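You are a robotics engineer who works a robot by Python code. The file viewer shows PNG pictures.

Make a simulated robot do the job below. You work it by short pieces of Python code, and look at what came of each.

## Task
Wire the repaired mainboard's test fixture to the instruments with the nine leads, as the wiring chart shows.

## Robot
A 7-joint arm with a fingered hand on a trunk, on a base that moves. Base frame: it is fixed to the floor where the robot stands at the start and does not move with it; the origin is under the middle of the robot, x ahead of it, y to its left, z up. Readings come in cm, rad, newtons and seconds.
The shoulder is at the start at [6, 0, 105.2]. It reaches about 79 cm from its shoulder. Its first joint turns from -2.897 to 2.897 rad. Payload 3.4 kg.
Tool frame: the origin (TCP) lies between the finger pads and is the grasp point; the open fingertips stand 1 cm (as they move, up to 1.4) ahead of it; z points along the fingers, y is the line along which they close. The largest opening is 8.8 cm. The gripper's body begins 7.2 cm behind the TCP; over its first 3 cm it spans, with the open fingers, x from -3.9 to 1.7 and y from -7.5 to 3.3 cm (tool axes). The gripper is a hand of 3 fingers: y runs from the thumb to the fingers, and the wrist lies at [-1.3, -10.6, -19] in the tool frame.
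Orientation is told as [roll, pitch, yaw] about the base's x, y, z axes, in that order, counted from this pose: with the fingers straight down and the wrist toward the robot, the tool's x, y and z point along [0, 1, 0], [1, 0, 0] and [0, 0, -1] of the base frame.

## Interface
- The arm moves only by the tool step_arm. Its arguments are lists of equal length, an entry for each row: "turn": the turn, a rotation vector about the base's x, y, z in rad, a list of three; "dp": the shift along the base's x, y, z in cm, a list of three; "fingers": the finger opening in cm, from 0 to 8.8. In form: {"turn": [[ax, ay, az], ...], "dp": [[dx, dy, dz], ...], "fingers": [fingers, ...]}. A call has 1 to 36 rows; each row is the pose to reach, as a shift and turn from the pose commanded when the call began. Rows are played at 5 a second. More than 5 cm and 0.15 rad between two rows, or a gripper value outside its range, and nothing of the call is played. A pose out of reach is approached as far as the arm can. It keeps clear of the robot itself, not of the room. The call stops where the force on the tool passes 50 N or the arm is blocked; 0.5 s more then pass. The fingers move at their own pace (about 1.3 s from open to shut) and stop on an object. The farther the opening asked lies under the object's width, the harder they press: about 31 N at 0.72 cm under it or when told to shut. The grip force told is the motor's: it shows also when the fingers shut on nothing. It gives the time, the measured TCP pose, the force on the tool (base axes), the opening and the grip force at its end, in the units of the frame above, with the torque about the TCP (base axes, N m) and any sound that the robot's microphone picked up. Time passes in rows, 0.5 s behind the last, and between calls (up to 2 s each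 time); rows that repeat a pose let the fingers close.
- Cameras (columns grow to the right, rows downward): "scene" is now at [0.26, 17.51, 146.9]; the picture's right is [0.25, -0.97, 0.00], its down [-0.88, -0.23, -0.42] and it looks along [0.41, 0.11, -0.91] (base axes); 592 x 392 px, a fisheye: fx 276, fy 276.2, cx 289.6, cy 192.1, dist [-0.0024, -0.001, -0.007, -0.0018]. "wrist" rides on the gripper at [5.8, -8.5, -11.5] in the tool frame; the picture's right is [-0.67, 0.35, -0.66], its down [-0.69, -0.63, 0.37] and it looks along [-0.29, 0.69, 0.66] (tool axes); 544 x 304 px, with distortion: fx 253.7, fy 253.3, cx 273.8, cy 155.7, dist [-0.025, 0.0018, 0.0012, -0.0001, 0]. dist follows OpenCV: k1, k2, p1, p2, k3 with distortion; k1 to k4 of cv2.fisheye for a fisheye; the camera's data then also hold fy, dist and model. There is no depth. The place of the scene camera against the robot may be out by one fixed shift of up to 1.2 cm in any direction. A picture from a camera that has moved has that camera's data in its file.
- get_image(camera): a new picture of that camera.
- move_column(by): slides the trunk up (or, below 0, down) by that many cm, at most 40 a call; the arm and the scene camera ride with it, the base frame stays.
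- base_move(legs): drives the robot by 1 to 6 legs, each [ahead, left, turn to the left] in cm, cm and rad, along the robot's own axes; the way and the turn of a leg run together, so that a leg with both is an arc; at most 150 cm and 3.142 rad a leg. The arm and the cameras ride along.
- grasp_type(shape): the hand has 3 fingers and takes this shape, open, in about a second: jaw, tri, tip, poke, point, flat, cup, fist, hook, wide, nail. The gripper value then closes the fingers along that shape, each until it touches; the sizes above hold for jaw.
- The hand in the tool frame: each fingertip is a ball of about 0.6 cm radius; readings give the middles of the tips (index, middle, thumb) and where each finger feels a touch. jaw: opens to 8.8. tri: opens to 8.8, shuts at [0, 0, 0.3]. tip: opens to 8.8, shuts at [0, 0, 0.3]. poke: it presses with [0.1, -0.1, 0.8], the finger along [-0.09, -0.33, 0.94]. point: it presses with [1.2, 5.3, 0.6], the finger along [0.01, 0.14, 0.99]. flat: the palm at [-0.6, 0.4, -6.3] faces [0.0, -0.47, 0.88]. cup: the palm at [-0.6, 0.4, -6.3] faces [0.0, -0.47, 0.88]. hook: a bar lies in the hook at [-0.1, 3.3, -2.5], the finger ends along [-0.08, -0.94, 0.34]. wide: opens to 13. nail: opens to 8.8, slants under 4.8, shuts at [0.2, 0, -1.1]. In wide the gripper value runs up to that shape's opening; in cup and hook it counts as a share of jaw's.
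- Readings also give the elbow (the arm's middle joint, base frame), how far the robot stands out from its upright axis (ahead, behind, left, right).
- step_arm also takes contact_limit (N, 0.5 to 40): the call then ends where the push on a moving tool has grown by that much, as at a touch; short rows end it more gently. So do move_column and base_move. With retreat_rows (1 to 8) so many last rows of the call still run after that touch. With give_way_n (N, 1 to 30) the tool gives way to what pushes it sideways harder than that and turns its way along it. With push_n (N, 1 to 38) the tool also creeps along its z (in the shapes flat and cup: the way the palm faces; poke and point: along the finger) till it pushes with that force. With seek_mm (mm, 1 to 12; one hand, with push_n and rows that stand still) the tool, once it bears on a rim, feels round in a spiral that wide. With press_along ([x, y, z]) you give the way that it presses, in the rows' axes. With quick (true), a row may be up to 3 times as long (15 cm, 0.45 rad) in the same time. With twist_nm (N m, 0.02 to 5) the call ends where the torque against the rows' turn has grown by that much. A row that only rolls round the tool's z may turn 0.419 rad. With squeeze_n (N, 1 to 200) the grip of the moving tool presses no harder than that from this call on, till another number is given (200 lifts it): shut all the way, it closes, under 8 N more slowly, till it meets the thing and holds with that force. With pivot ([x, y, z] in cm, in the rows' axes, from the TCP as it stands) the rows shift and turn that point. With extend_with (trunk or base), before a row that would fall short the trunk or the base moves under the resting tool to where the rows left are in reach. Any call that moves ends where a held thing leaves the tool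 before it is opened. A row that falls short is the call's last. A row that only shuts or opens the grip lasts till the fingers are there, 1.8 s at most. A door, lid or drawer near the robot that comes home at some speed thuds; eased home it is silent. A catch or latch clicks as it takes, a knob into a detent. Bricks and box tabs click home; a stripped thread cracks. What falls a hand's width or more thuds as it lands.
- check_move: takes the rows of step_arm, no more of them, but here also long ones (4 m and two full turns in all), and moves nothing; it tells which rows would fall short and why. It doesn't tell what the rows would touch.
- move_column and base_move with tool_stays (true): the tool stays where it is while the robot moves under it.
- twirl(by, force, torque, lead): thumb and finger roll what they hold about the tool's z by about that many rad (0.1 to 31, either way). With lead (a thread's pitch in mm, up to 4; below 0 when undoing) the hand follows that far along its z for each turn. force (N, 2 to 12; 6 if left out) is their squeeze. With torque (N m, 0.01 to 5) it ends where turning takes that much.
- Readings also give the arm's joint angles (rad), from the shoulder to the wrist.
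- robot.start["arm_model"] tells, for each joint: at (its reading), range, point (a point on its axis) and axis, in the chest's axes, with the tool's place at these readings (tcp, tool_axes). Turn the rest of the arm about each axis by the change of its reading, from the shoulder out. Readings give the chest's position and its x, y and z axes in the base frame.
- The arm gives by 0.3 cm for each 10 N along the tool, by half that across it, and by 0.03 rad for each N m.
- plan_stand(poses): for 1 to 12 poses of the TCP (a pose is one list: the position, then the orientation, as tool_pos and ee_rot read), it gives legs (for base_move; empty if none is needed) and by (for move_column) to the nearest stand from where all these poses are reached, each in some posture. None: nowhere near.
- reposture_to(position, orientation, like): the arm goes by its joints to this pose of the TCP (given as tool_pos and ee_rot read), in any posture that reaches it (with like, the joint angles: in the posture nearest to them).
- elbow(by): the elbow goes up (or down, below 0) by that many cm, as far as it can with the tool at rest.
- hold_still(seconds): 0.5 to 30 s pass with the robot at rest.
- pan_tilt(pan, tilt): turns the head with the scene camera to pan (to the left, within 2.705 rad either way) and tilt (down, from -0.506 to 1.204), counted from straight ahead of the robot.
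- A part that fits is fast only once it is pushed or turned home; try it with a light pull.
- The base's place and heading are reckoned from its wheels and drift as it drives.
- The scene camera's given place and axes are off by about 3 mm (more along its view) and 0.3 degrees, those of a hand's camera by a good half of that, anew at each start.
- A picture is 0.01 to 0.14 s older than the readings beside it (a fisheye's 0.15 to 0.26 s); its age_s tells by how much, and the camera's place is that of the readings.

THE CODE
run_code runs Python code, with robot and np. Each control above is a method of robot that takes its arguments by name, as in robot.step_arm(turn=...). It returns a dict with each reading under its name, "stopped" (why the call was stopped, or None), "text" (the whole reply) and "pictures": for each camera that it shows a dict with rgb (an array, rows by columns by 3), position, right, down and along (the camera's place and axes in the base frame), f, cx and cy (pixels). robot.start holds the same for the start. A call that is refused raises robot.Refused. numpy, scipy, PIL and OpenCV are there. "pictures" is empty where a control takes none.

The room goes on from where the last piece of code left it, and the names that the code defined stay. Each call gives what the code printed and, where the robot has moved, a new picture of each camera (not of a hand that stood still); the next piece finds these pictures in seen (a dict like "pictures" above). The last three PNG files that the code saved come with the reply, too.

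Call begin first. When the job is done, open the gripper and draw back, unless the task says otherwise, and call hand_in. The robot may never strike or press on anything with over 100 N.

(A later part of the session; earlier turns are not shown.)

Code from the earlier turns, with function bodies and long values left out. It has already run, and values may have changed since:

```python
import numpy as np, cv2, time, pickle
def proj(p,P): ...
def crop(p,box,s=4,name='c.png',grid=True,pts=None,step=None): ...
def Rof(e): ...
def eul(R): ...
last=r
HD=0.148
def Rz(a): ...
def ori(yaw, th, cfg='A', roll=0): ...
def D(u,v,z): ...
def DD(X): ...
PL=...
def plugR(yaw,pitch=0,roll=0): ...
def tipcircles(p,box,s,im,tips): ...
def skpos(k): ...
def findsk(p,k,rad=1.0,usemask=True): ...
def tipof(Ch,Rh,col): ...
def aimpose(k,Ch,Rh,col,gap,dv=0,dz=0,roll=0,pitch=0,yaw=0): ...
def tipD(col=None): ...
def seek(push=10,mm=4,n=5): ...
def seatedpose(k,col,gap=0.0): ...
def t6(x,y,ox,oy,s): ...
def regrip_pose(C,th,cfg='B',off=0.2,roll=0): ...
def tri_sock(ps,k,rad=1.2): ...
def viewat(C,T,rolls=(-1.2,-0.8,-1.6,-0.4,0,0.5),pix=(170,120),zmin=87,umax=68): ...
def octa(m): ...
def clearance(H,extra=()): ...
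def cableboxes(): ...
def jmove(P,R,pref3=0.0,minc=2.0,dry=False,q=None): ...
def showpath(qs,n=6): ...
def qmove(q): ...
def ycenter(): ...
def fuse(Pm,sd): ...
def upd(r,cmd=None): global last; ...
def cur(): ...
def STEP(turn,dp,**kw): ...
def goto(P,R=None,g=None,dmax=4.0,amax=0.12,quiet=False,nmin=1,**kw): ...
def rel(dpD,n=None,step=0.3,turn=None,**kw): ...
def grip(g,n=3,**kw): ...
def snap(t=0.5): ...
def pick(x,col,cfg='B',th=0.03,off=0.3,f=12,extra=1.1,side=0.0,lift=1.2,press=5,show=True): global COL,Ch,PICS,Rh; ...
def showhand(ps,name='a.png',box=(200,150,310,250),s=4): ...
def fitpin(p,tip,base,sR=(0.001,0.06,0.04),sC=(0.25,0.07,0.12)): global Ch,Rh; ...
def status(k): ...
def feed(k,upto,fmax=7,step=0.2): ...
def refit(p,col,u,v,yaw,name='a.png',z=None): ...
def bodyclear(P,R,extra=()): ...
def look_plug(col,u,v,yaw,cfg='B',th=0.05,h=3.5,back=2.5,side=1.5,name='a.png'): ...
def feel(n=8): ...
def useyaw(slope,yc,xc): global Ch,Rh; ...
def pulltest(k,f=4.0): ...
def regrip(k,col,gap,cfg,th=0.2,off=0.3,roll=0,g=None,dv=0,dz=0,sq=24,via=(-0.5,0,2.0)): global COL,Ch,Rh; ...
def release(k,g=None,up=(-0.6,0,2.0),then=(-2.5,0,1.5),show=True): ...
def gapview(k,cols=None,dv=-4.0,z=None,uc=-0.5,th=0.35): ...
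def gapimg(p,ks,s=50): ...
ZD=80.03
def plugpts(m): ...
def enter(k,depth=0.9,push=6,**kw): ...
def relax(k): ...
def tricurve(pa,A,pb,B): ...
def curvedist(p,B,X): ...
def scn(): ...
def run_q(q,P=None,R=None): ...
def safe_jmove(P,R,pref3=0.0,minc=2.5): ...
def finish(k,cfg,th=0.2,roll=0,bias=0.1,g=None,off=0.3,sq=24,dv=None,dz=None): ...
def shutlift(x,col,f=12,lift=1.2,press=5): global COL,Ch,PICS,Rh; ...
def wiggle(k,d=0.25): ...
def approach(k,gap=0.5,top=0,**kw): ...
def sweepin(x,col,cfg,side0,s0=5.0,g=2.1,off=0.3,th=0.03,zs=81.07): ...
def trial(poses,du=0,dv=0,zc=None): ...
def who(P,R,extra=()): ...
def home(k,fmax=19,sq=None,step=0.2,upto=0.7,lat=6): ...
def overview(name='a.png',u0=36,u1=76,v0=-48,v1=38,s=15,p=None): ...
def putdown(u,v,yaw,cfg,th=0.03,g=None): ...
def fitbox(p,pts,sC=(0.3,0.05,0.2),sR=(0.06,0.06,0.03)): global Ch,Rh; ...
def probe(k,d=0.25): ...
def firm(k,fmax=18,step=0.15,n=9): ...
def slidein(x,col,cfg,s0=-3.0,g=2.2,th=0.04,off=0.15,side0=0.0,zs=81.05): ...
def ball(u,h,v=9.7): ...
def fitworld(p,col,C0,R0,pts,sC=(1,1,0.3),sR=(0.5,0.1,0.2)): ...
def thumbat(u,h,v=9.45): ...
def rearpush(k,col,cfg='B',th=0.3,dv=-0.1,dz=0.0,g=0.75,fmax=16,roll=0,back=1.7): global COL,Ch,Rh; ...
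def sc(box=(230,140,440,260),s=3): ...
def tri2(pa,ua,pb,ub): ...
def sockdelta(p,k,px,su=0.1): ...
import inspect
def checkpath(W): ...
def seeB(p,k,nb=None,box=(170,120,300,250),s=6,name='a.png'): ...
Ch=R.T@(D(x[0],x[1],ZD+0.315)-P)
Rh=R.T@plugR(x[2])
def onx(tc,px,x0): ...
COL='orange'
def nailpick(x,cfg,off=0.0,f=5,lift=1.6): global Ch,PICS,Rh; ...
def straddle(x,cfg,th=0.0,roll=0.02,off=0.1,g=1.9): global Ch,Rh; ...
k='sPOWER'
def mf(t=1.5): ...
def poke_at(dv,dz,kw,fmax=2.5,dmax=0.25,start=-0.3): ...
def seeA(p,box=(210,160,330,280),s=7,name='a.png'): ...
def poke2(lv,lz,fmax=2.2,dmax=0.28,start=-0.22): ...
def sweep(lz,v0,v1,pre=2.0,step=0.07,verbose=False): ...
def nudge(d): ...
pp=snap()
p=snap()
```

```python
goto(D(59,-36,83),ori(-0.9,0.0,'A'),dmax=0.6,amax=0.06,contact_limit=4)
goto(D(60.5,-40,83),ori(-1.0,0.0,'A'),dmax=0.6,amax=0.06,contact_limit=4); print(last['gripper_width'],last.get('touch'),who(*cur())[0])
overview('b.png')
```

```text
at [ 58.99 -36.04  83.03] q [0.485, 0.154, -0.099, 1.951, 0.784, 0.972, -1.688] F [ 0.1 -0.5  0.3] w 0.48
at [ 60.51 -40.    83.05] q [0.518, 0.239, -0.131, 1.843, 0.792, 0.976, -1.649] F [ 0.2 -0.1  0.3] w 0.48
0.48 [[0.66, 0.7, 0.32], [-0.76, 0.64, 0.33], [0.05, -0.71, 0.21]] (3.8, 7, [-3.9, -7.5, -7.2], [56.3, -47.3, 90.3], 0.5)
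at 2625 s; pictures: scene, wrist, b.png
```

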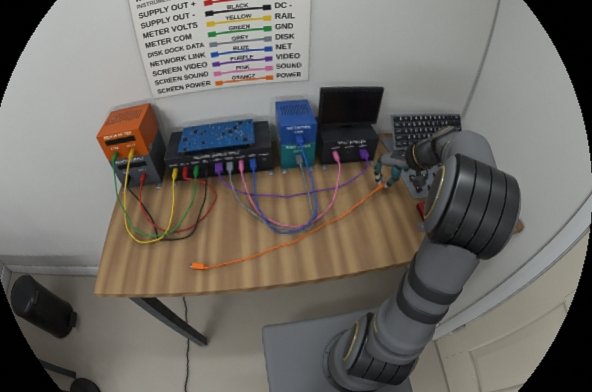

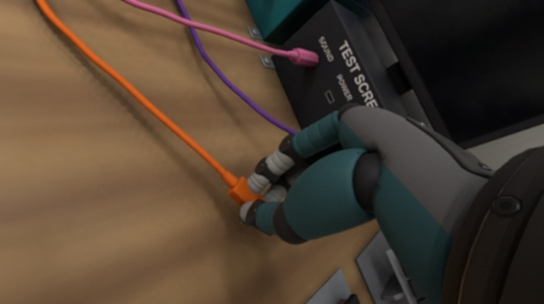

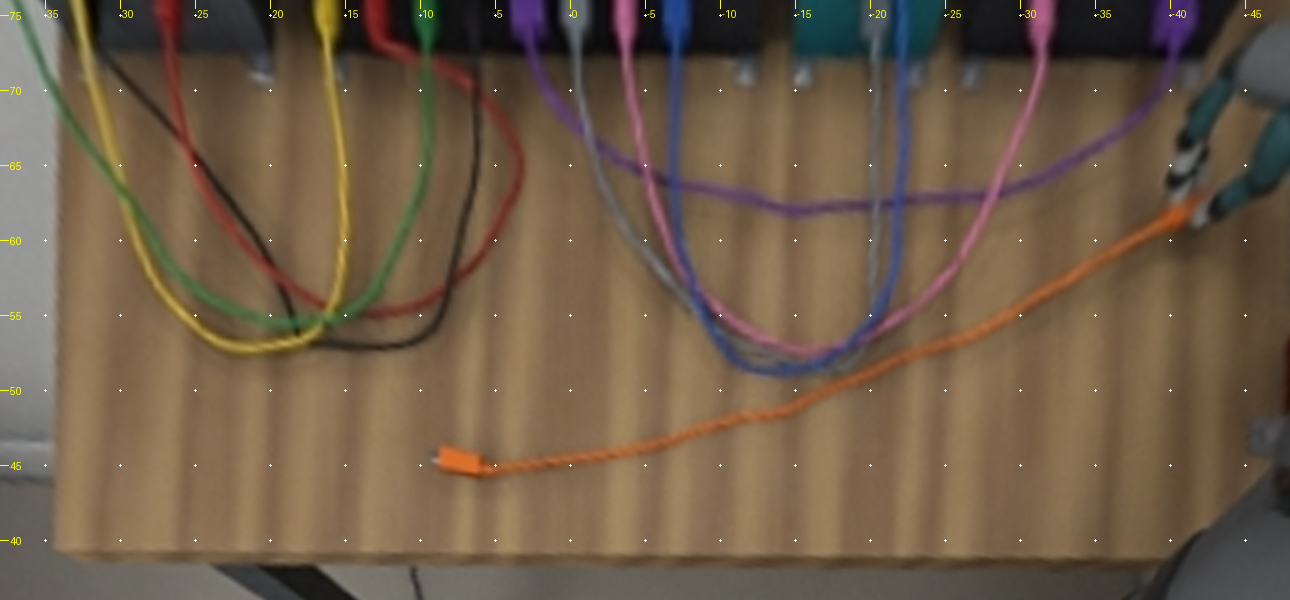

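```python
R=ori(-1.0,0.0,'A'); goto(D(60.3,-39.7,81.6),R,dmax=0.6,quiet=True,contact_limit=3)
r=rel([0,0,-0.9],step=0.1,contact_limit=1.5); print(cur()[0][2],r.get('touch'))
grip(2.0,5); p1=snap(); rel([0,0,3.5],step=0.7,contact_limit=4)
x,p=look_plug('orange',60.0,-39.2,-1.05,'A',back=2.0)
```

```text
81.06 [[0.66, 0.76, 0.29], [-0.66, 0.61, 0.33], [0.0, -0.68, 0.38]]
clear 4.5
fit [ 60.064 -39.225  -1.028] 0.025 [0.532, 0.185, -0.152, 1.857, 0.771, 0.953, -1.634]
at 2635 s; pictures: scene, wrist, a.png
```

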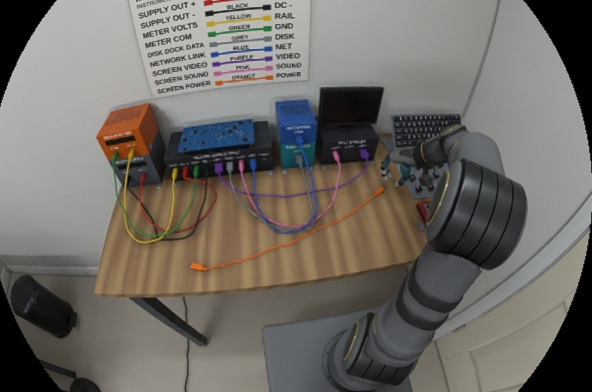

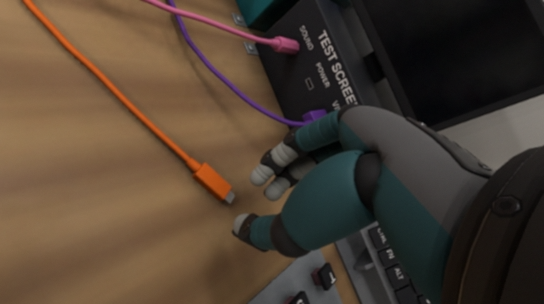

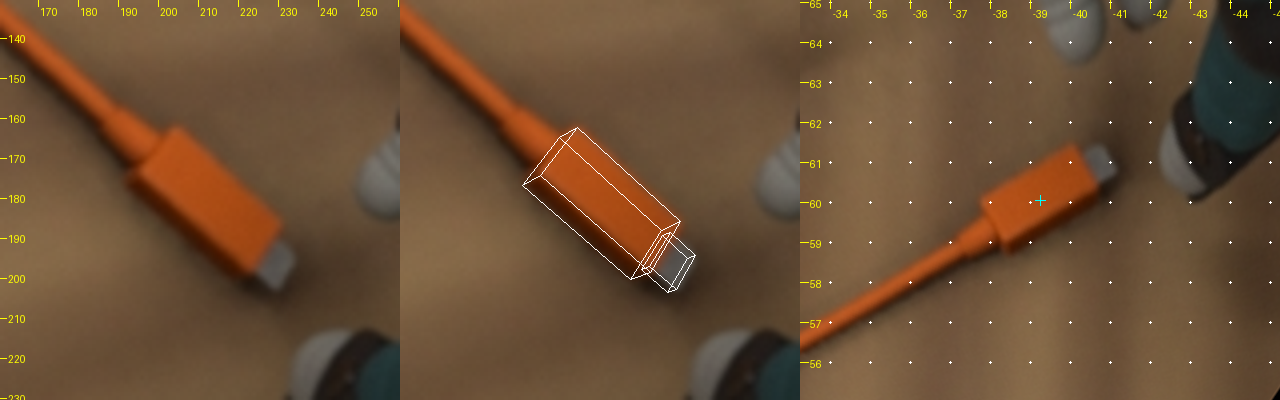

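```python
pa=straddle(x,'A',th=0.03,roll=0.005,off=0.15,g=1.9)
r=grip(0.0,8,squeeze_n=6,push_n=6,press_along=[0,0,-1]); print('shut',r['tool_pos'][2],r['gripper_width'],r['gripper_force'],r.get('mean force'),r.get('touch'),r['fingertips'])
pb=snap(); P,R=cur(); Ch=R.T@(D(x[0],x[1],ZD+PL[COL]['H']/2)-P); Rh=R.T@plugR(x[2]); print(Ch)
r=rel([0,0,0.5],step=0.25); s=feel(3); pc=snap(); print('6N',last['gripper_width'])
PP=[pa,pb,pc]
for f_ in (10,14):
    grip(0.0,4,squeeze_n=f_); s=feel(4); PP.append(snap()); print(f_,last['gripper_width'],last['gripper_force'],last['fingertips'])
    if s[3][:,2].max()>0.47: break
showhand(PP,'a.png',box=(220,165,300,245),s=6)
```

```text
down 80.99 [None, None, [0.3, -1.86, 0.99]]
pressed z 81.03 [-0.63, -0.16, 5.48] [None, None, [0.29, -1.84, 1.03]] [[0.78, 1.46, 0.33], [-0.71, 1.53, 0.26], [0.03, -1.61, 0.36]] [-0.028, -0.006, 0.688]
[-0.016 -0.073  0.677] [None, None, [0.29, -1.92, 0.96]] [-0.23, -0.15, 7.2]
shut 81.02 0.74 5.9 [-1.53, -1.38, 5.73] [[0.69, 0.52, 0.28], [-0.66, 0.5, 0.32], [0.11, -1.17, 0.64]] [[0.69, 1.06, 0.33], [-0.68, 0.84, 0.3], [0.01, -1.23, 0.3]]
[-0.003 -0.04   0.679]
feel [[0.72, 0.62, 0.33], [-0.74, 0.51, 0.35], [0.02, -0.68, 0.29]] dy/dx 0.075 yc -0.06 gap 1.24
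6N 0.74
feel [[0.7, 0.63, 0.32], [-0.69, 0.5, 0.33], [-0.02, -0.7, 0.33]] dy/dx 0.094 yc -0.07 gap 1.26
10 0.8 10.3 [[0.69, 1.06, 0.33], [-0.68, 0.84, 0.3], [0.06, -1.11, 0.32]]
feel [[0.8, 0.63, 0.27], [-0.78, 0.6, 0.28], [-0.01, -0.7, 0.3]] dy/dx 0.024 yc -0.04 gap 1.32
14 0.73 14.2 [[0.78, 0.88, 0.34], [-0.67, 0.9, 0.32], [-0.03, -1.12, 0.29]]
at 2655 s; pictures: scene, wrist, a.png
```

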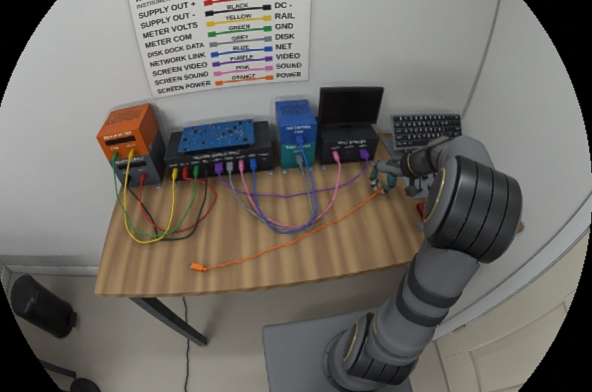

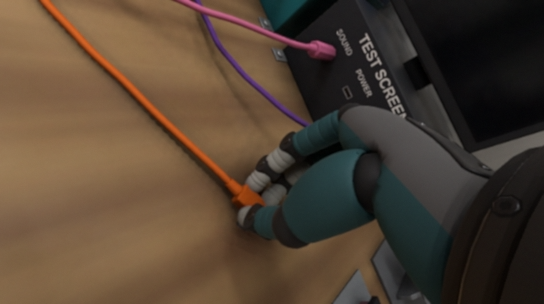

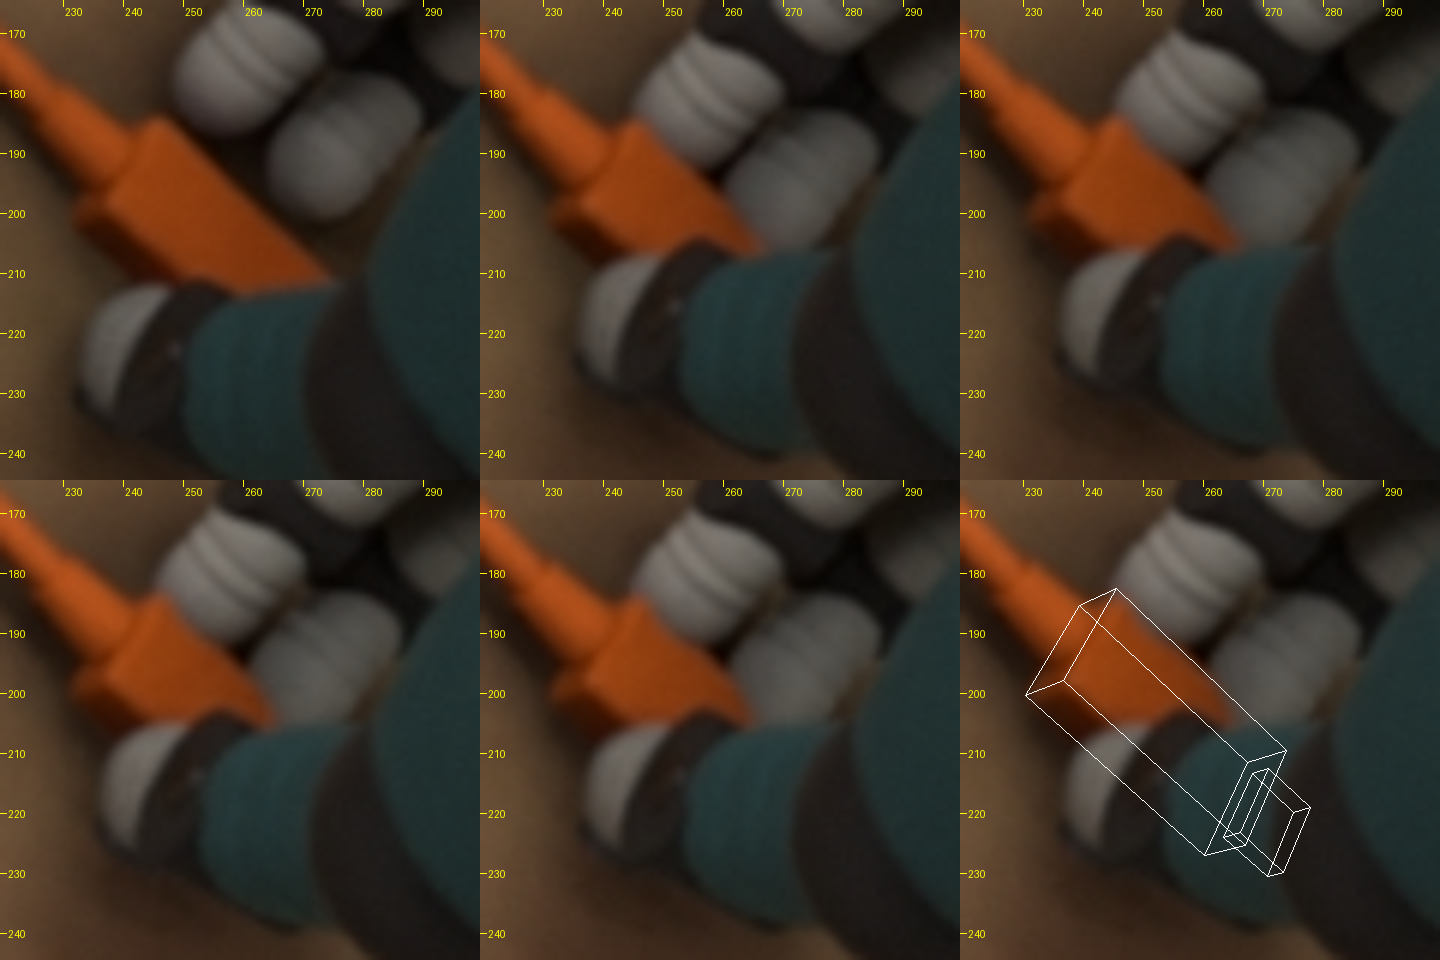

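```python
goto(D(61,-38.5,85.8),ori(-0.8,0.03,'A'),dmax=0.8,amax=0.06,contact_limit=4); print(last['gripper_width'],last.get('touch'))
P,R=aimpose(k,Ch,Rh,COL,4.0,dz=0.8)
goto(P,R,dmax=0.8,amax=0.06,contact_limit=4); s=feel(10); p=snap(); print(last['gripper_width'],last.get('touch'))
seeA(p,box=(220,165,300,245),s=9)
crop(p,(250,220,370,304),8,'b.png',pts=[proj(p,DD(skpos(k)))[0]])
```

```text
at [ 60.93 -38.55  85.7 ] q [0.515, 0.244, -0.105, 1.751, 0.745, 1.115, -1.724] F [-0.3 -0.3  0.7] w 0.75
0.75 [[0.64, 0.65, 0.33], [-0.69, 0.53, 0.36], [0.01, -0.77, 0.25]]
at [ 65.96 -33.65  85.81] q [0.445, 0.646, 0.04, 1.154, 0.576, 1.602, -2.047] F [ 0.5 -0.4 -0.7] w 0.7
feel [[0.72, 0.61, 0.3], [-0.68, 0.5, 0.29], [0.05, -0.73, 0.3]] dy/dx 0.08 yc -0.09 gap 1.28
0.74 [[0.69, 0.61, 0.23], [-0.72, 0.55, 0.24], [-0.02, -0.76, 0.27]]
at 2666 s; pictures: scene, wrist, a.png, b.png
```

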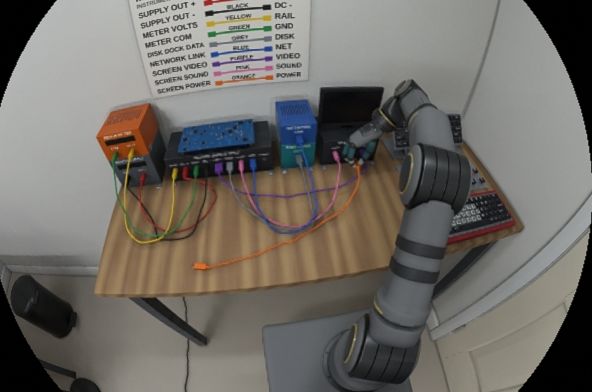

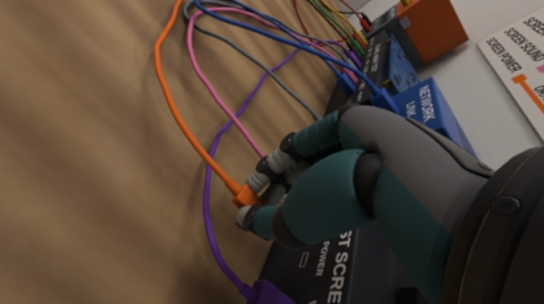

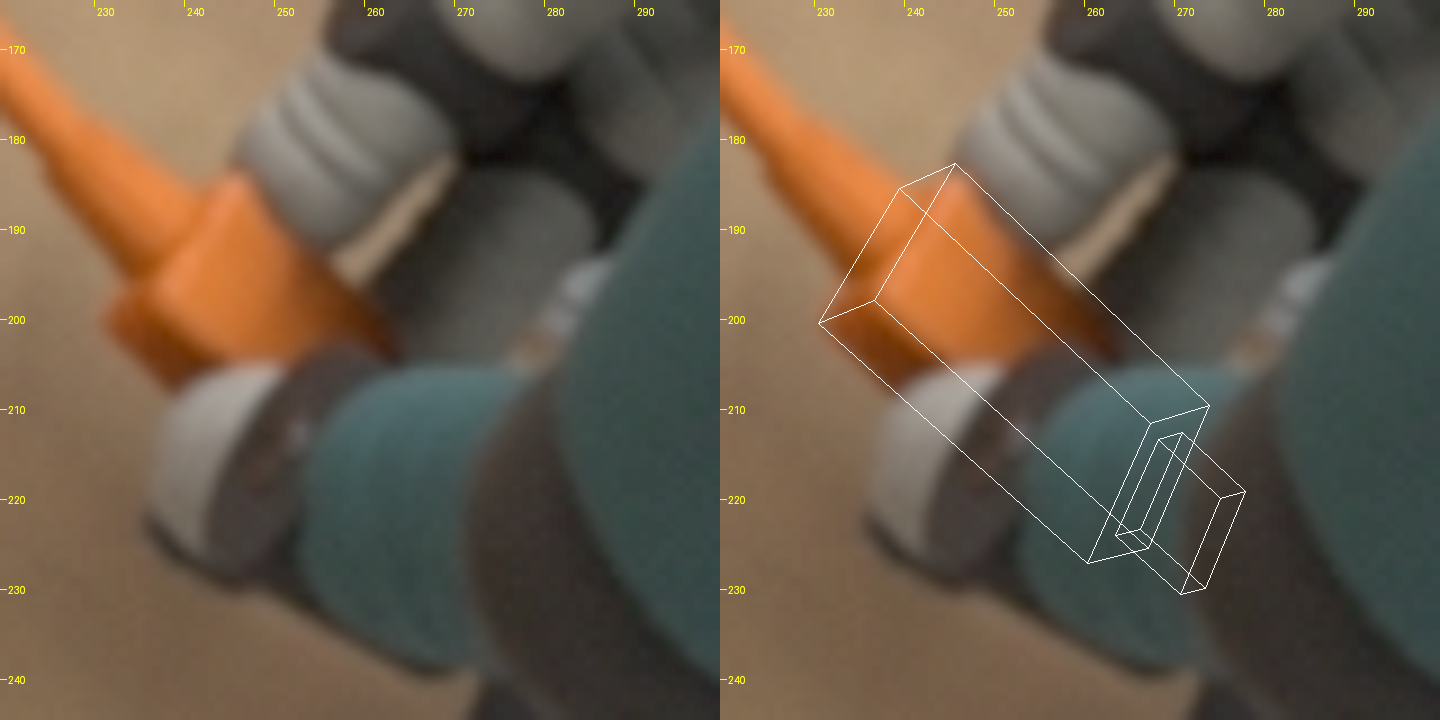

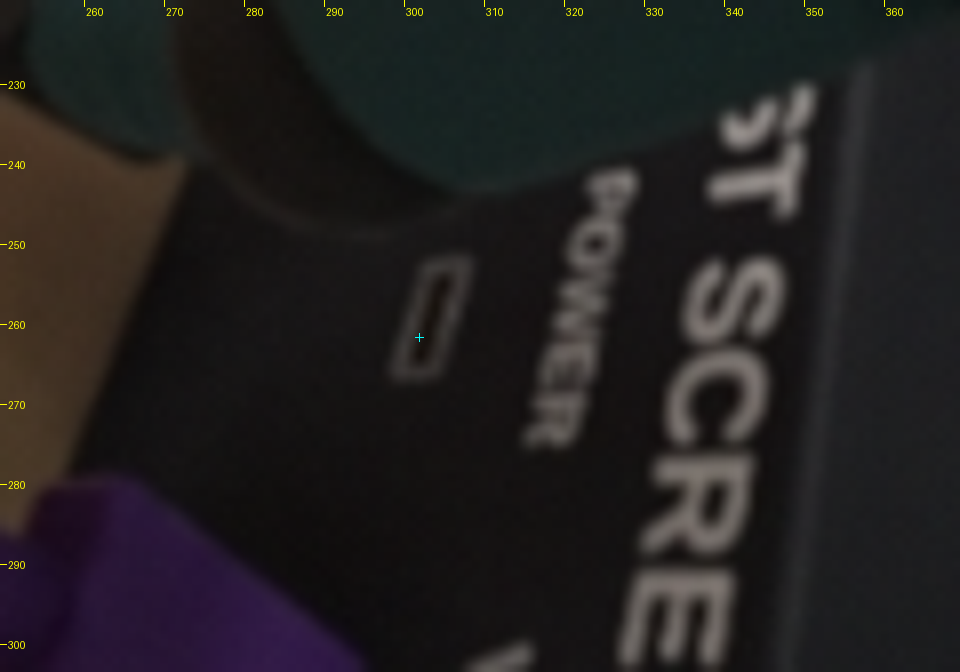

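```python
useyaw(*s[:3]); kw=dict(dv=0.04,dz=-0.08,pitch=0.025)
print(who(*aimpose(k,Ch,Rh,COL,-0.55,**kw)))
p=approach(k,gap=0.5,top=0.5,**kw)
t,F=poke2(0.04,-0.08,fmax=2.5,dmax=0.25,start=-0.3)
p=snap(); seeA(p)
```

```text
tip in tool [-1.976 -0.247  0.734]
[(-0.0, 5, [-1.3, -10.6, -19.0], [71.5, -44.2, 104.0], 5.0), (0.9, 5, [-3.9, -7.5, -7.2], [74.4, -40.8, 92.4], 0.5), (1.6, 5, [-3.9, 3.3, -7.2], [73.7, -30.1, 92.4], 0.5)]
  in,left,up [-0.54 -0.   -0.23] F [0.5 0.2 0.2] T [ 0.01 -0.01  0.03] w 0.74 touch [[0.79, 0.59, 0.32], [-0.73, 0.54, 0.39], [0.05, -0.77, 0.28]]  
(0.04, -0.08) 3  in,left,up [ 0.01  0.12 -0.08] F [-3.7 -0.5  0.5] T [ 0.02 -0.03 -0.02] w 0.65 touch [[0.73, 0.49, 0.29], [-0.77, 0.48, 0.37], [-0.02, -0.86, 0.37]]
at 2681 s; pictures: scene, wrist, a.png
```

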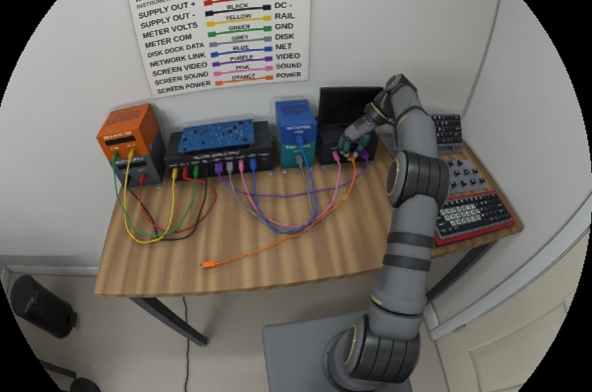

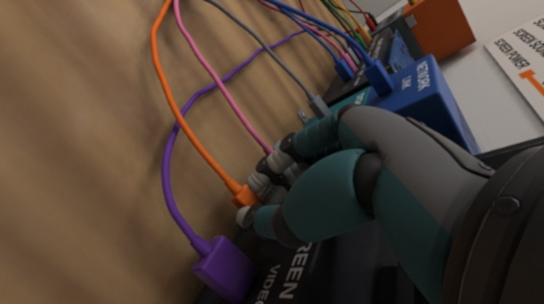

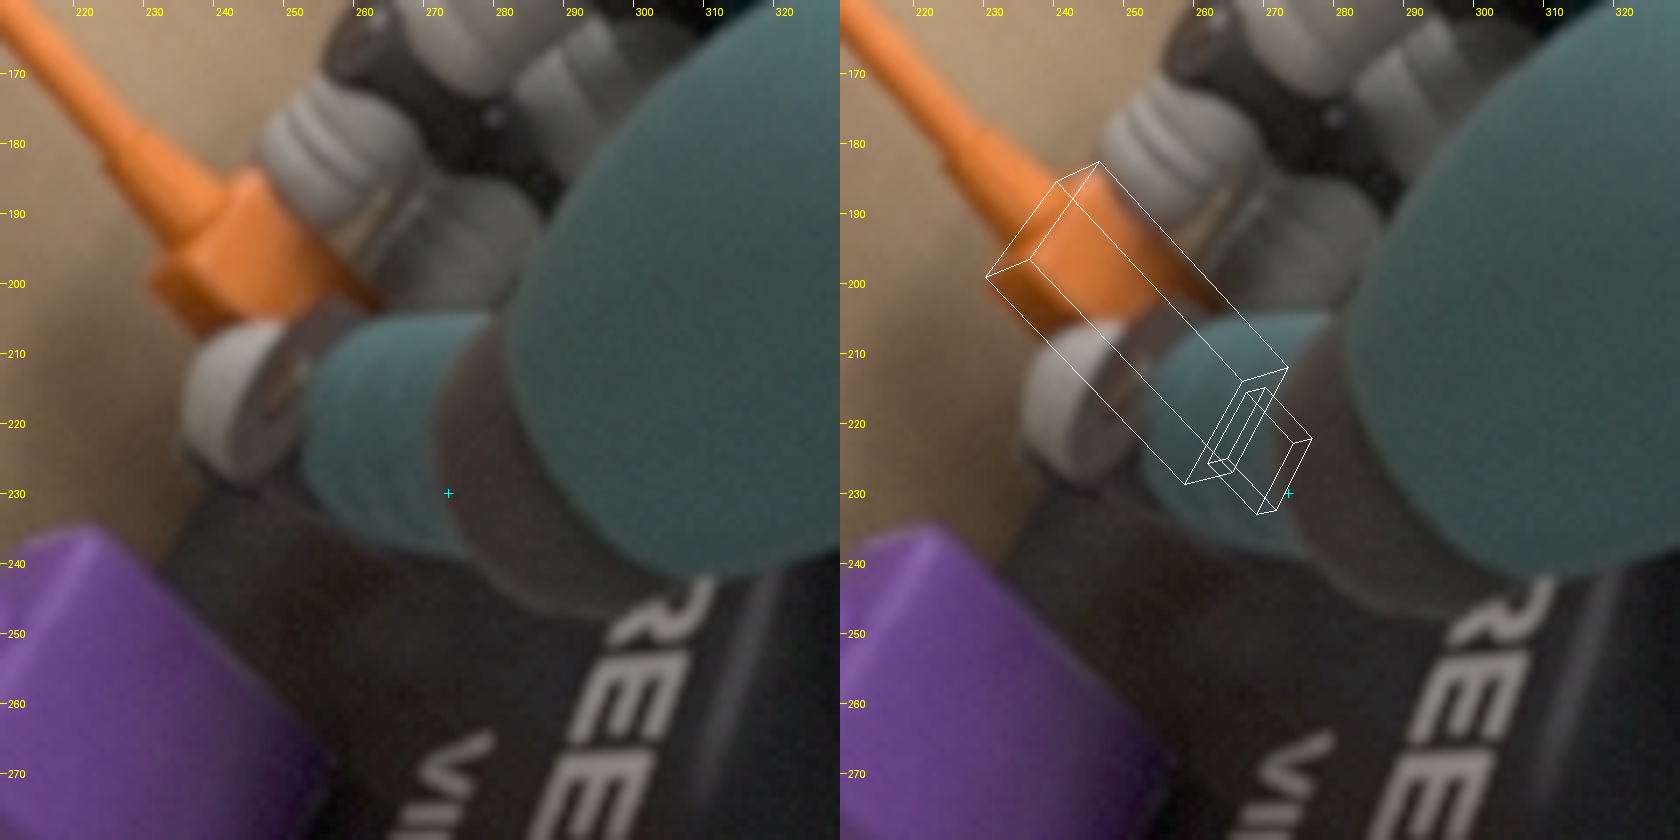

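```python
rel([-0.3,0,0],n=2); kw['pitch']=0.05
P,R=aimpose(k,Ch,Rh,COL,0.3,**kw); goto(P,R,quiet=True); snap()
print(who(*aimpose(k,Ch,Rh,COL,-0.55,**kw))[0])
ev=sweep(-0.1,0.15,-0.3,pre=2.5,step=0.06)
p=snap(); seeA(p); status(k)
```

```text
(0.4, 5, [-1.3, -10.6, -19.0], [71.0, -44.2, 104.0], 5.0)
[-0.05, 0.02, -0.13, -2.85, 0.6, 0.7]
[-0.06, -0.04, -0.12, -2.61, 1.13, 0.37]
[-0.06, -0.0, -0.14, -3.03, 1.29, 0.62]
[-0.08, -0.07, -0.09, -1.01, 1.39, 0.21]
[-0.02, -0.14, -0.11, -2.06, 2.11, 1.06]
EVENT [[0.57, 0.54, 0.38], [-0.85, 0.62, 0.34], [-0.01, -0.85, 0.24]]
  in,left,up [-0.03 -0.07 -0.13] F [-1.9  2.1  0.7] T [ 0.03 -0.02  0.07] w 0.72 touch [[0.69, 0.57, 0.37], [-0.89, 0.61, 0.29], [-0.13, -0.78, 0.32]]
at 2691 s; pictures: scene, wrist, a.png
```

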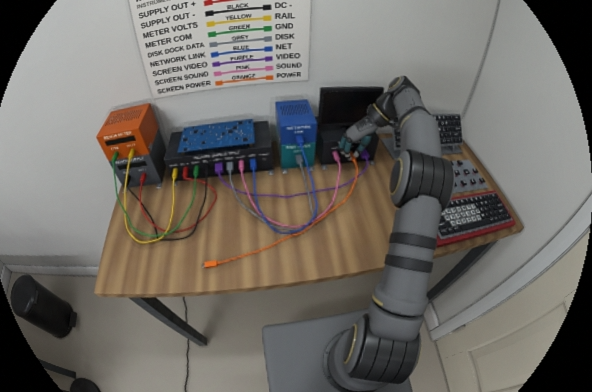

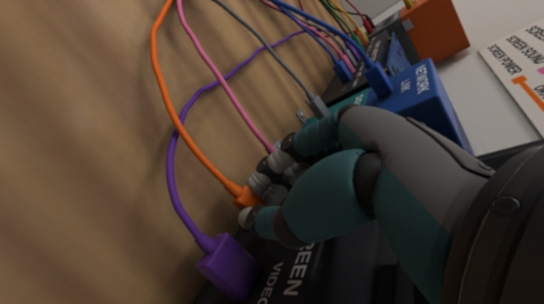

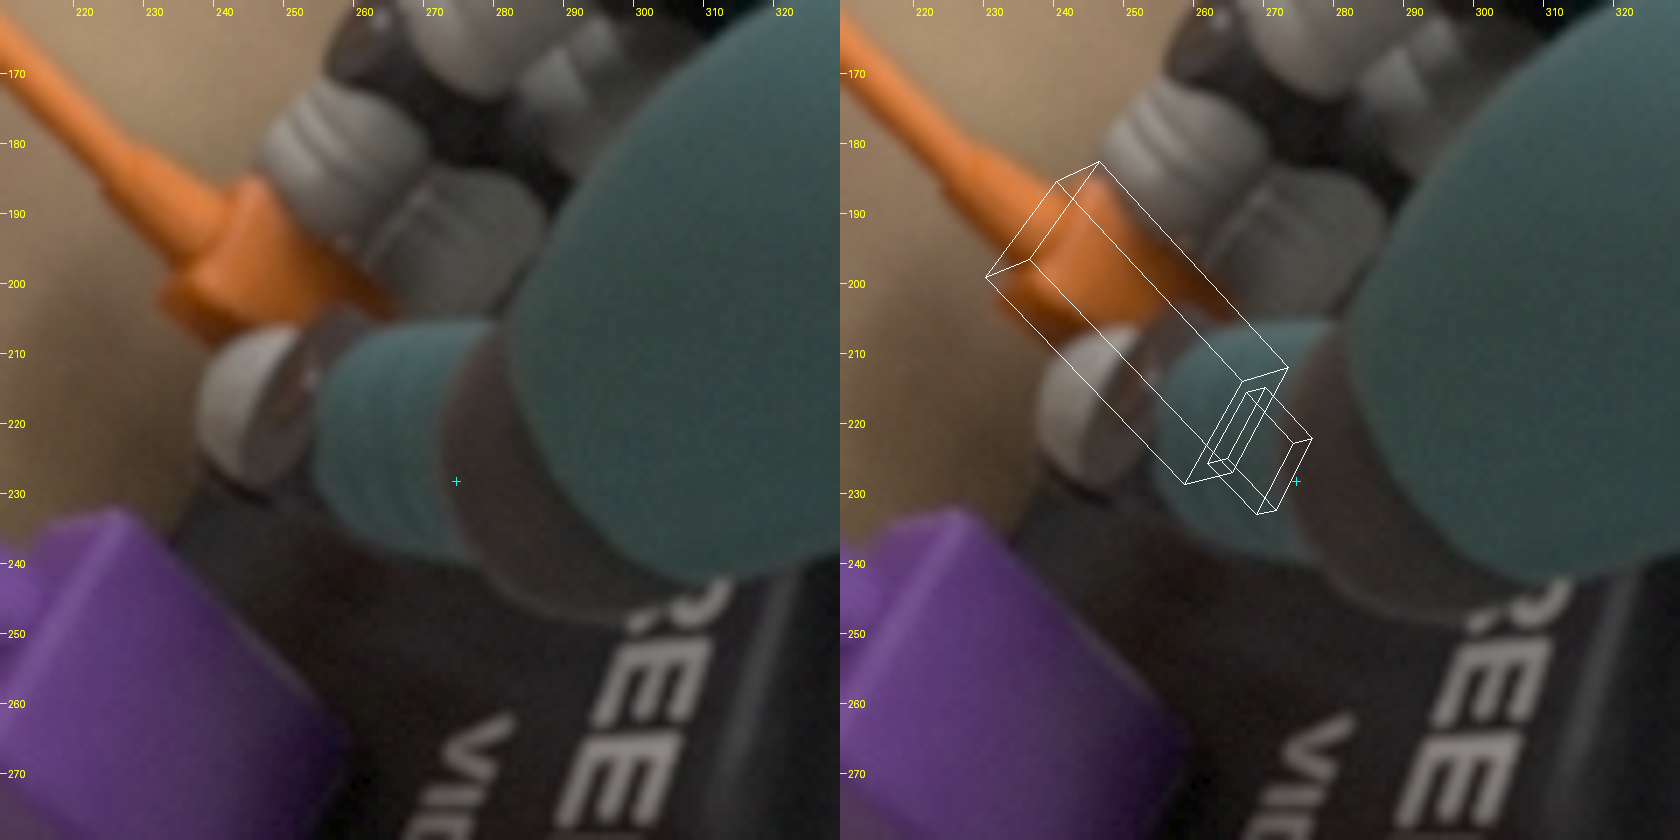

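```python
t,F=nudge([0.02,0.09,0.03]); t,F=nudge([0.02,0.05,0.02])
for i in range(6):
    c=np.clip(F[1:]*0.03,-0.04,0.04)*(np.abs(F[1:])>0.5)
    t,F=nudge([0.08,*c])
    if -F[0]>7.0 or t[0]>0.5: break
p=snap(); seeA(p); status(k)
```

```text
in,left,up [-0.01 -0.08 -0.14] F [-3.1  2.1  0.3] T [0.   0.02 0.03] w 0.71 touch [[0.7, 0.51, 0.32], [-0.86, 0.63, 0.3], [-0.11, -0.82, 0.34]]  
  in,left,up [ 0.07 -0.04 -0.05] F [-2.8  1.   0.1] T [0.02 0.02 0.01] w 0.71 touch [[0.65, 0.49, 0.32], [-0.85, 0.44, 0.31], [0.02, -0.78, 0.33]]  
  in,left,up [0.05 0.01 0.03] F [-3.9  0.6 -0.1] T [0.   0.   0.02] w 0.71 touch [[0.7, 0.55, 0.38], [-0.89, 0.44, 0.28], [-0.01, -0.85, 0.35]]  
  in,left,up [ 0.12  0.05 -0.01] F [-4.5  0.2  0.1] T [-0.02  0.01 -0.01] w 0.73 touch [[0.63, 0.51, 0.22], [-0.63, 0.53, 0.37], [-0.03, -0.77, 0.33]]  
  in,left,up [ 0.2   0.05 -0.01] F [-4.6  0.4  0.1] T [-0.03  0.01  0.  ] w 0.73 touch [[0.73, 0.45, 0.22], [-0.53, 0.54, 0.27], [0.03, -0.76, 0.34]]  
  in,left,up [ 0.18  0.04 -0.05] F [-6.4 -0.1  0.5] T [-0.03 -0.01  0.01] w 0.76 touch [[0.72, 0.4, 0.26], [-0.6, 0.54, 0.33], [0.0, -0.85, 0.28]]  
  in,left,up [ 0.28 -0.07 -0.01] F [-6.9 -0.  -0.3] T [ 0.    0.01 -0.02] w 0.64 touch [[0.77, 0.52, 0.28], [-0.59, 0.43, 0.27], [-0.01, -0.85, 0.33]]  
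  in,left,up [ 0.36 -0.07 -0.05] F [-8.3  0.1  0.5] T [0.01 0.05 0.01] w 0.64 touch [[0.84, 0.46, 0.28], [-0.61, 0.46, 0.29], [-0.02, -0.88, 0.32]]  
  in,left,up [ 0.32  0.02 -0.02] F [-7.8  0.1  0.4] T [ 0.    0.02 -0.02] w 0.64 touch [[0.79, 0.46, 0.22], [-0.6, 0.57, 0.26], [0.02, -0.72, 0.3]]
at 2703 s; pictures: scene, wrist, a.png
```

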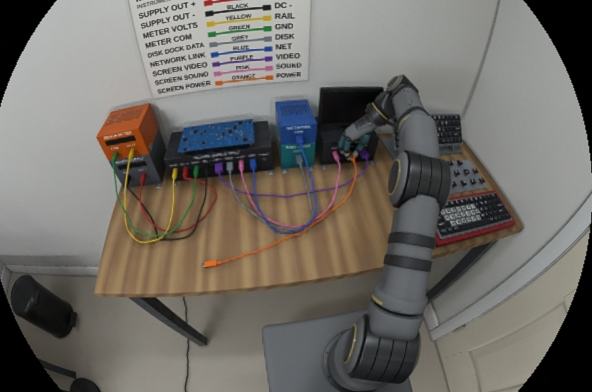

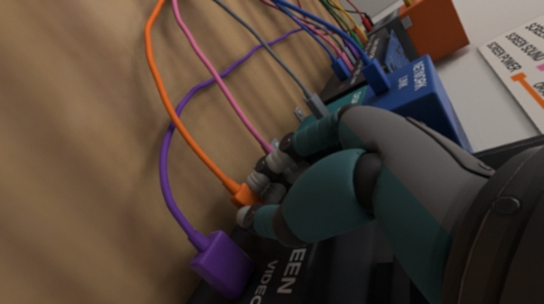

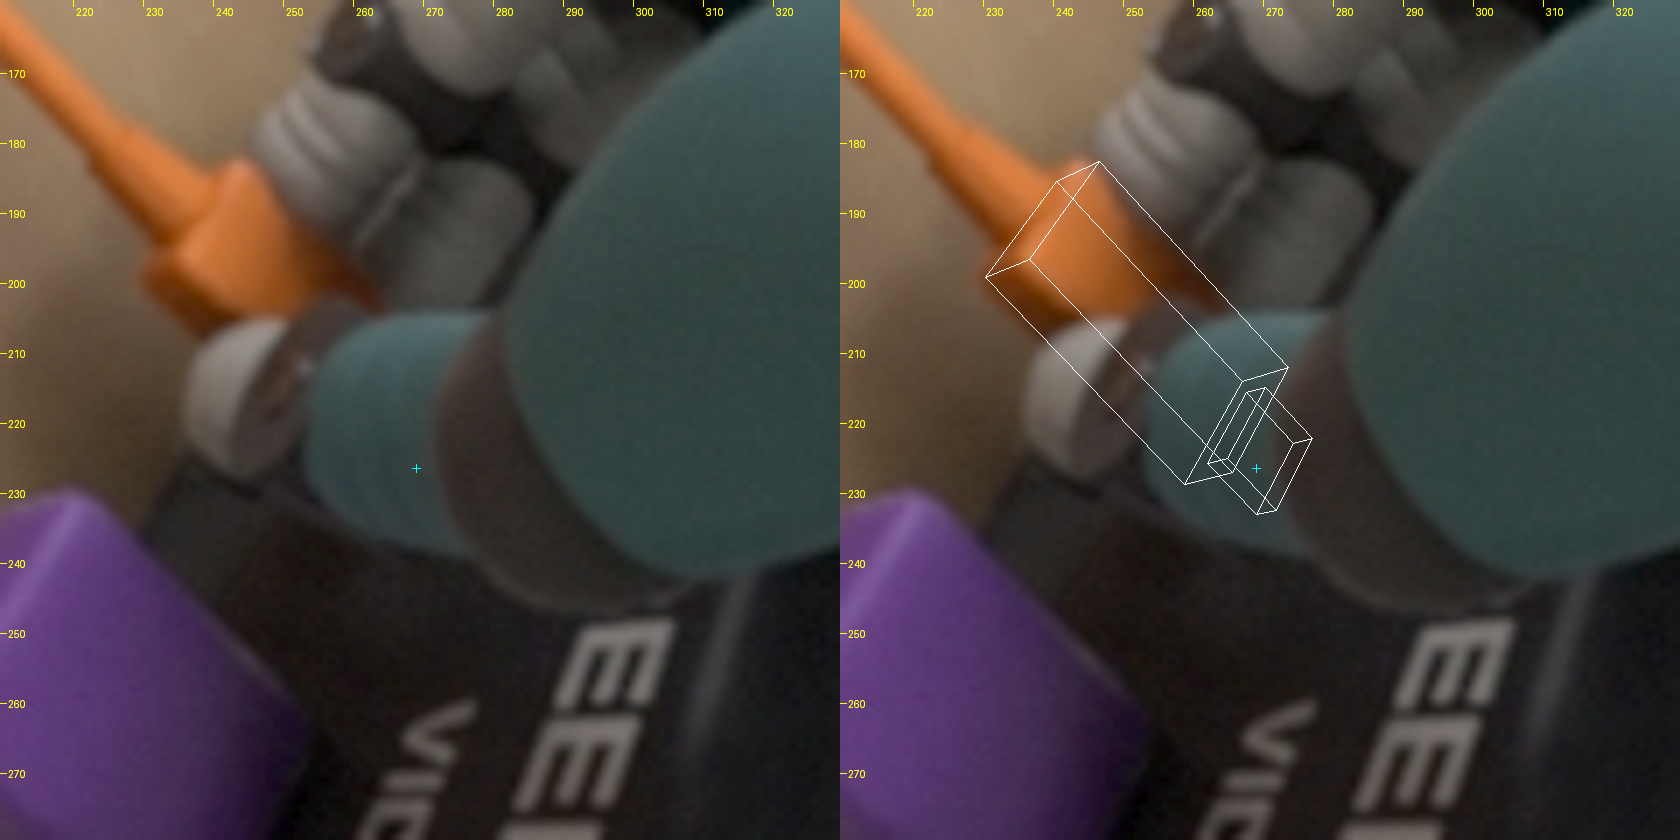

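```python
grip(0.0,3,squeeze_n=20); t,F=status(k); heard=False
for i in range(7):
    c=np.clip(F[1:]*0.02,-0.04,0.04)*(np.abs(F[1:])>0.8)
    r=STEP([[0,0,0]]*3,[(Rz(HD)@np.array([0.1,*c])).tolist()]*3); t,F=status(k)
    heard|='snap' in str(r.get('heard',''))
    T=last.get('touch')
    if heard or -F[0]>15 or t[0]>0.8 or last['gripper_width']<0.45 or not T or any(q is None or q[2]>0.5 for q in T): break
p=snap(); seeA(p); status(k); print(heard)
```

```text
in,left,up [ 0.33 -0.02 -0.06] F [-8.2  0.4  0. ] T [0.02 0.05 0.02] w 0.65 touch [[0.8, 0.58, 0.39], [-0.9, 0.63, 0.3], [-0.01, -0.66, 0.24]]  
  in,left,up [ 0.32 -0.05  0.05] F [-9.  -0.2  0.6] T [0.03 0.02 0.02] w 0.59 touch [[0.76, 0.66, 0.34], [-0.62, 0.65, 0.34], [0.11, -0.64, 0.24]]  
  in,left,up [ 0.34 -0.1  -0.02] F [-10.8   0.6   1.1] T [0.01 0.03 0.  ] w 0.59 touch [[0.8, 0.6, 0.3], [-0.71, 0.63, 0.34], [0.04, -0.69, 0.3]]  
  in,left,up [ 0.48 -0.11 -0.  ] F [-11.6   0.9   0.6] T [-0.02  0.06  0.03] w 0.59 touch [[0.82, 0.64, 0.3], [-0.75, 0.63, 0.32], [0.13, -0.75, 0.37]]  
  in,left,up [ 0.67 -0.12  0.08] F [-9.6 -0.2  0.5] T [-0.01  0.02 -0.01] w 0.58 touch [[0.8, 0.64, 0.3], [-0.77, 0.63, 0.26], [0.1, -0.67, 0.29]] snap 
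  in,left,up [ 0.65 -0.01  0.09] F [-9.4  0.2  0.6] T [0.02 0.04 0.01] w 0.58 touch [[0.8, 0.59, 0.27], [-0.71, 0.6, 0.33], [0.06, -0.79, 0.3]]  
True
at 2707 s; pictures: scene, wrist, a.png
```

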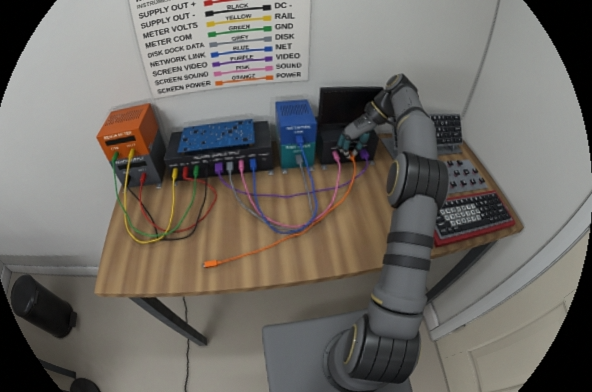

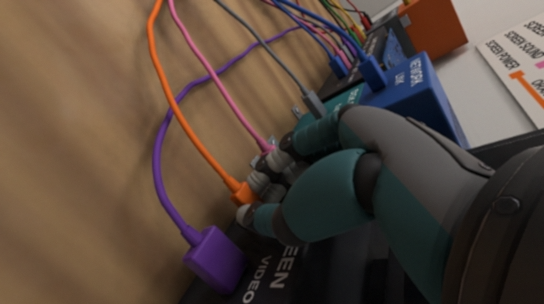

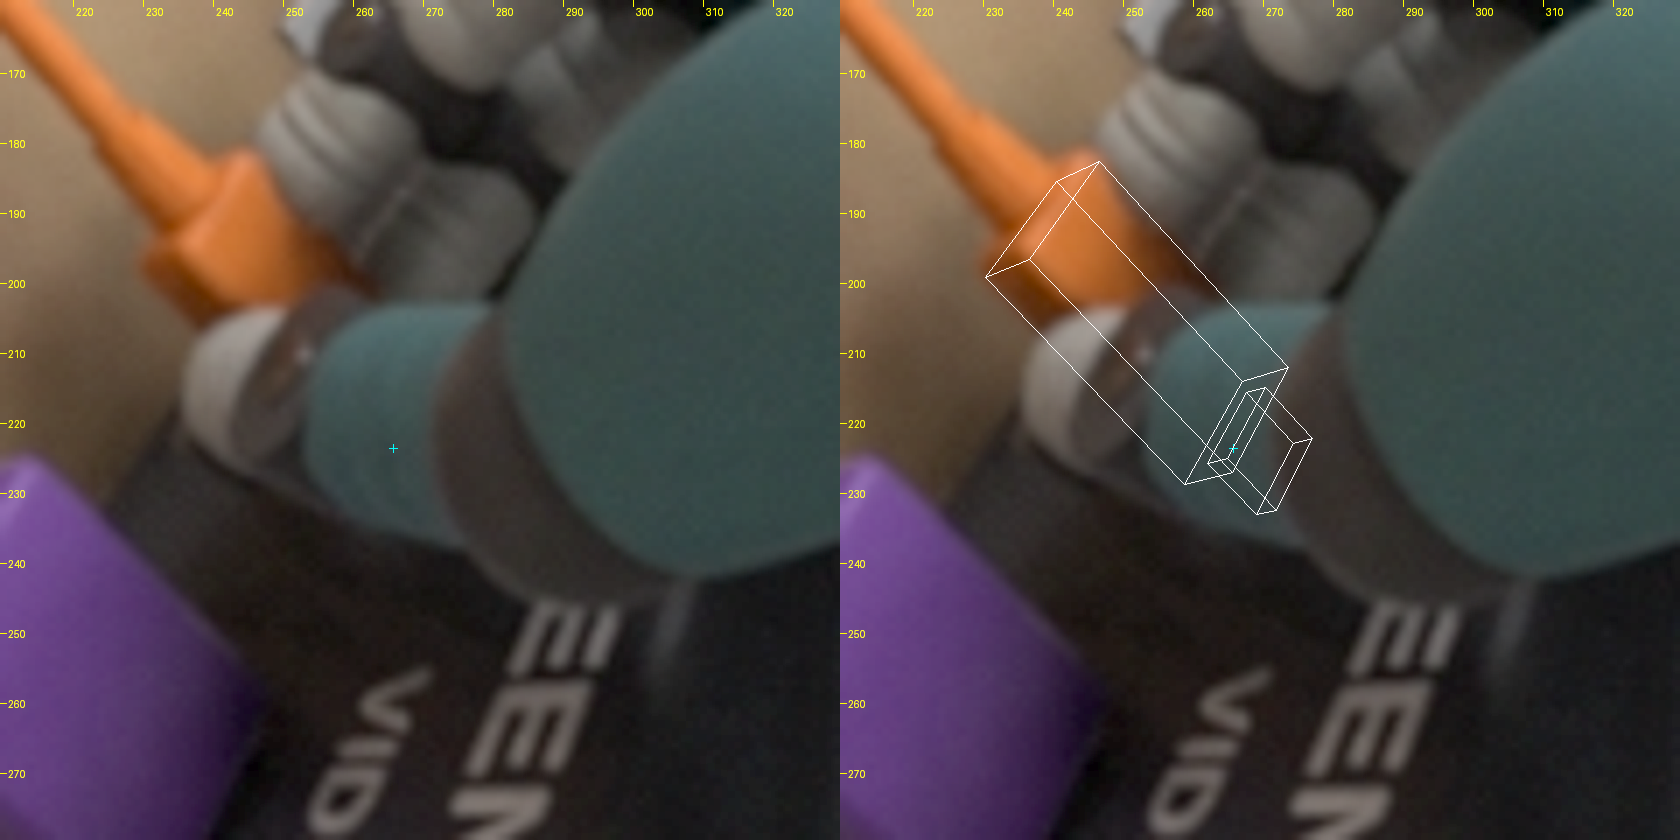

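```python
firm(k,fmax=12,step=0.1,n=2); relax(k)
grip(1.85,4); status(k)
regrip(k,'orange',0.0,'A',th=0.18,off=0.25,g=1.85,dv=0.03,dz=0.0,sq=22,via=None)
p0=snap()
firm(k,fmax=15,step=0.12,n=7); print('pull'); pulltest(k,3.5); relax(k)
p=release(k,g=1.8)
overview('b.png')
```

```text
in,left,up [ 0.74 -0.1   0.07] F [-8.6  0.7  1.9] T [-0.01  0.02  0.02] w 0.58 touch [[0.71, 0.55, 0.4], [-0.65, 0.62, 0.28], [0.13, -0.72, 0.27]]  
  in,left,up [ 0.87 -0.09 -0.04] F [-11.2   1.    0.2] T [ 0.02  0.1  -0.01] w 0.58 touch [[0.73, 0.64, 0.31], [-0.68, 0.65, 0.25], [0.11, -0.72, 0.33]]  
  in,left,up [ 0.44 -0.05 -0.04] F [0.3 0.1 0.4] T [-0.01 -0.02 -0.09] w 0.68 touch [[0.72, 0.64, 0.24], [-0.66, 0.44, 0.26], [-0.04, -0.79, 0.29]]  
  in,left,up [ 0.5  -0.07 -0.08] F [ 0.1 -0.1  0.5] T [-0.03 -0.01  0.03] w 1.7 touch None  
Ch [-0.171  0.024  0.483]
  in,left,up [0.68 0.02 0.  ] F [ 1.4  0.4 -0.1] T [-0.01  0.01 -0.04] w 0.76 touch [[0.82, 0.58, 0.28], [-0.71, 0.7, 0.33], [-0.02, -0.64, 0.24]]  
  in,left,up [ 0.76  0.02 -0.  ] F [-1.6  0.4  0.1] T [ 0.02 -0.    0.01] w 0.7 touch [[0.82, 0.64, 0.35], [-0.72, 0.7, 0.22], [0.02, -0.73, 0.16]]  
  in,left,up [ 0.73  0.02 -0.07] F [-3.8  0.3  0.3] T [-0.    0.04  0.03] w 0.7 touch [[0.91, 0.52, 0.24], [-0.84, 0.67, 0.3], [0.12, -0.7, 0.21]]  
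  in,left,up [ 0.74  0.03 -0.1 ] F [-6.   0.6  0.7] T [ 0.02 -0.03  0.03] w 0.7 touch [[0.98, 0.6, 0.32], [-0.83, 0.61, 0.3], [0.21, -0.71, 0.16]]  
  in,left,up [ 0.88  0.12 -0.04] F [-7.7  3.   0.4] T [0.02 0.06 0.01] w 0.71 touch [[0.93, 0.62, 0.34], [-0.66, 0.75, 0.29], [0.2, -0.75, 0.26]]  
  in,left,up [ 0.94  0.18 -0.03] F [-11.2   2.2  -0.8] T [0.03 0.07 0.09] w 0.86 touch [[0.46, 0.73, 0.26], [-0.82, 0.68, 0.3], [0.15, -0.62, 0.25]]  
  in,left,up [ 1.08  0.06 -0.03] F [-13.2   1.7   0.9] T [0.01 0.05 0.05] w 0.8 touch [[0.69, 0.78, 0.41], [-0.82, 0.66, 0.39], [0.21, -0.54, 0.18]]  
  in,left,up [ 1.11  0.05 -0.03] F [-12.2  -0.2   0.8] T [0.02 0.05 0.06] w 0.8 touch [[0.64, 0.7, 0.4], [-0.84, 0.67, 0.28], [0.22, -0.53, 0.28]]  
pull
  in,left,up [ 0.47  0.01 -0.15] F [ 4.2 -1.   0. ] T [-0.01  0.01 -0.04] w 0.76 touch [[0.35, 0.55, 0.29], [-0.86, 0.66, 0.27], [-0.3, -0.69, 0.17]]  
  in,left,up [ 0.55  0.03 -0.11] F [ 1.6 -3.2  0.4] T [ 0.01  0.01 -0.03] w 0.67 touch [[0.9, 0.53, 0.33], [-0.93, 0.69, 0.32], [-0.35, -0.62, 0.18]]  
  in,left,up [ 0.47  0.05 -0.04] F [ 0.6 -0.6 -0.2] T [-0.   -0.01  0.  ] w 1.88 touch None
at 2734 s; pictures: scene, wrist, a.png, b.png
```

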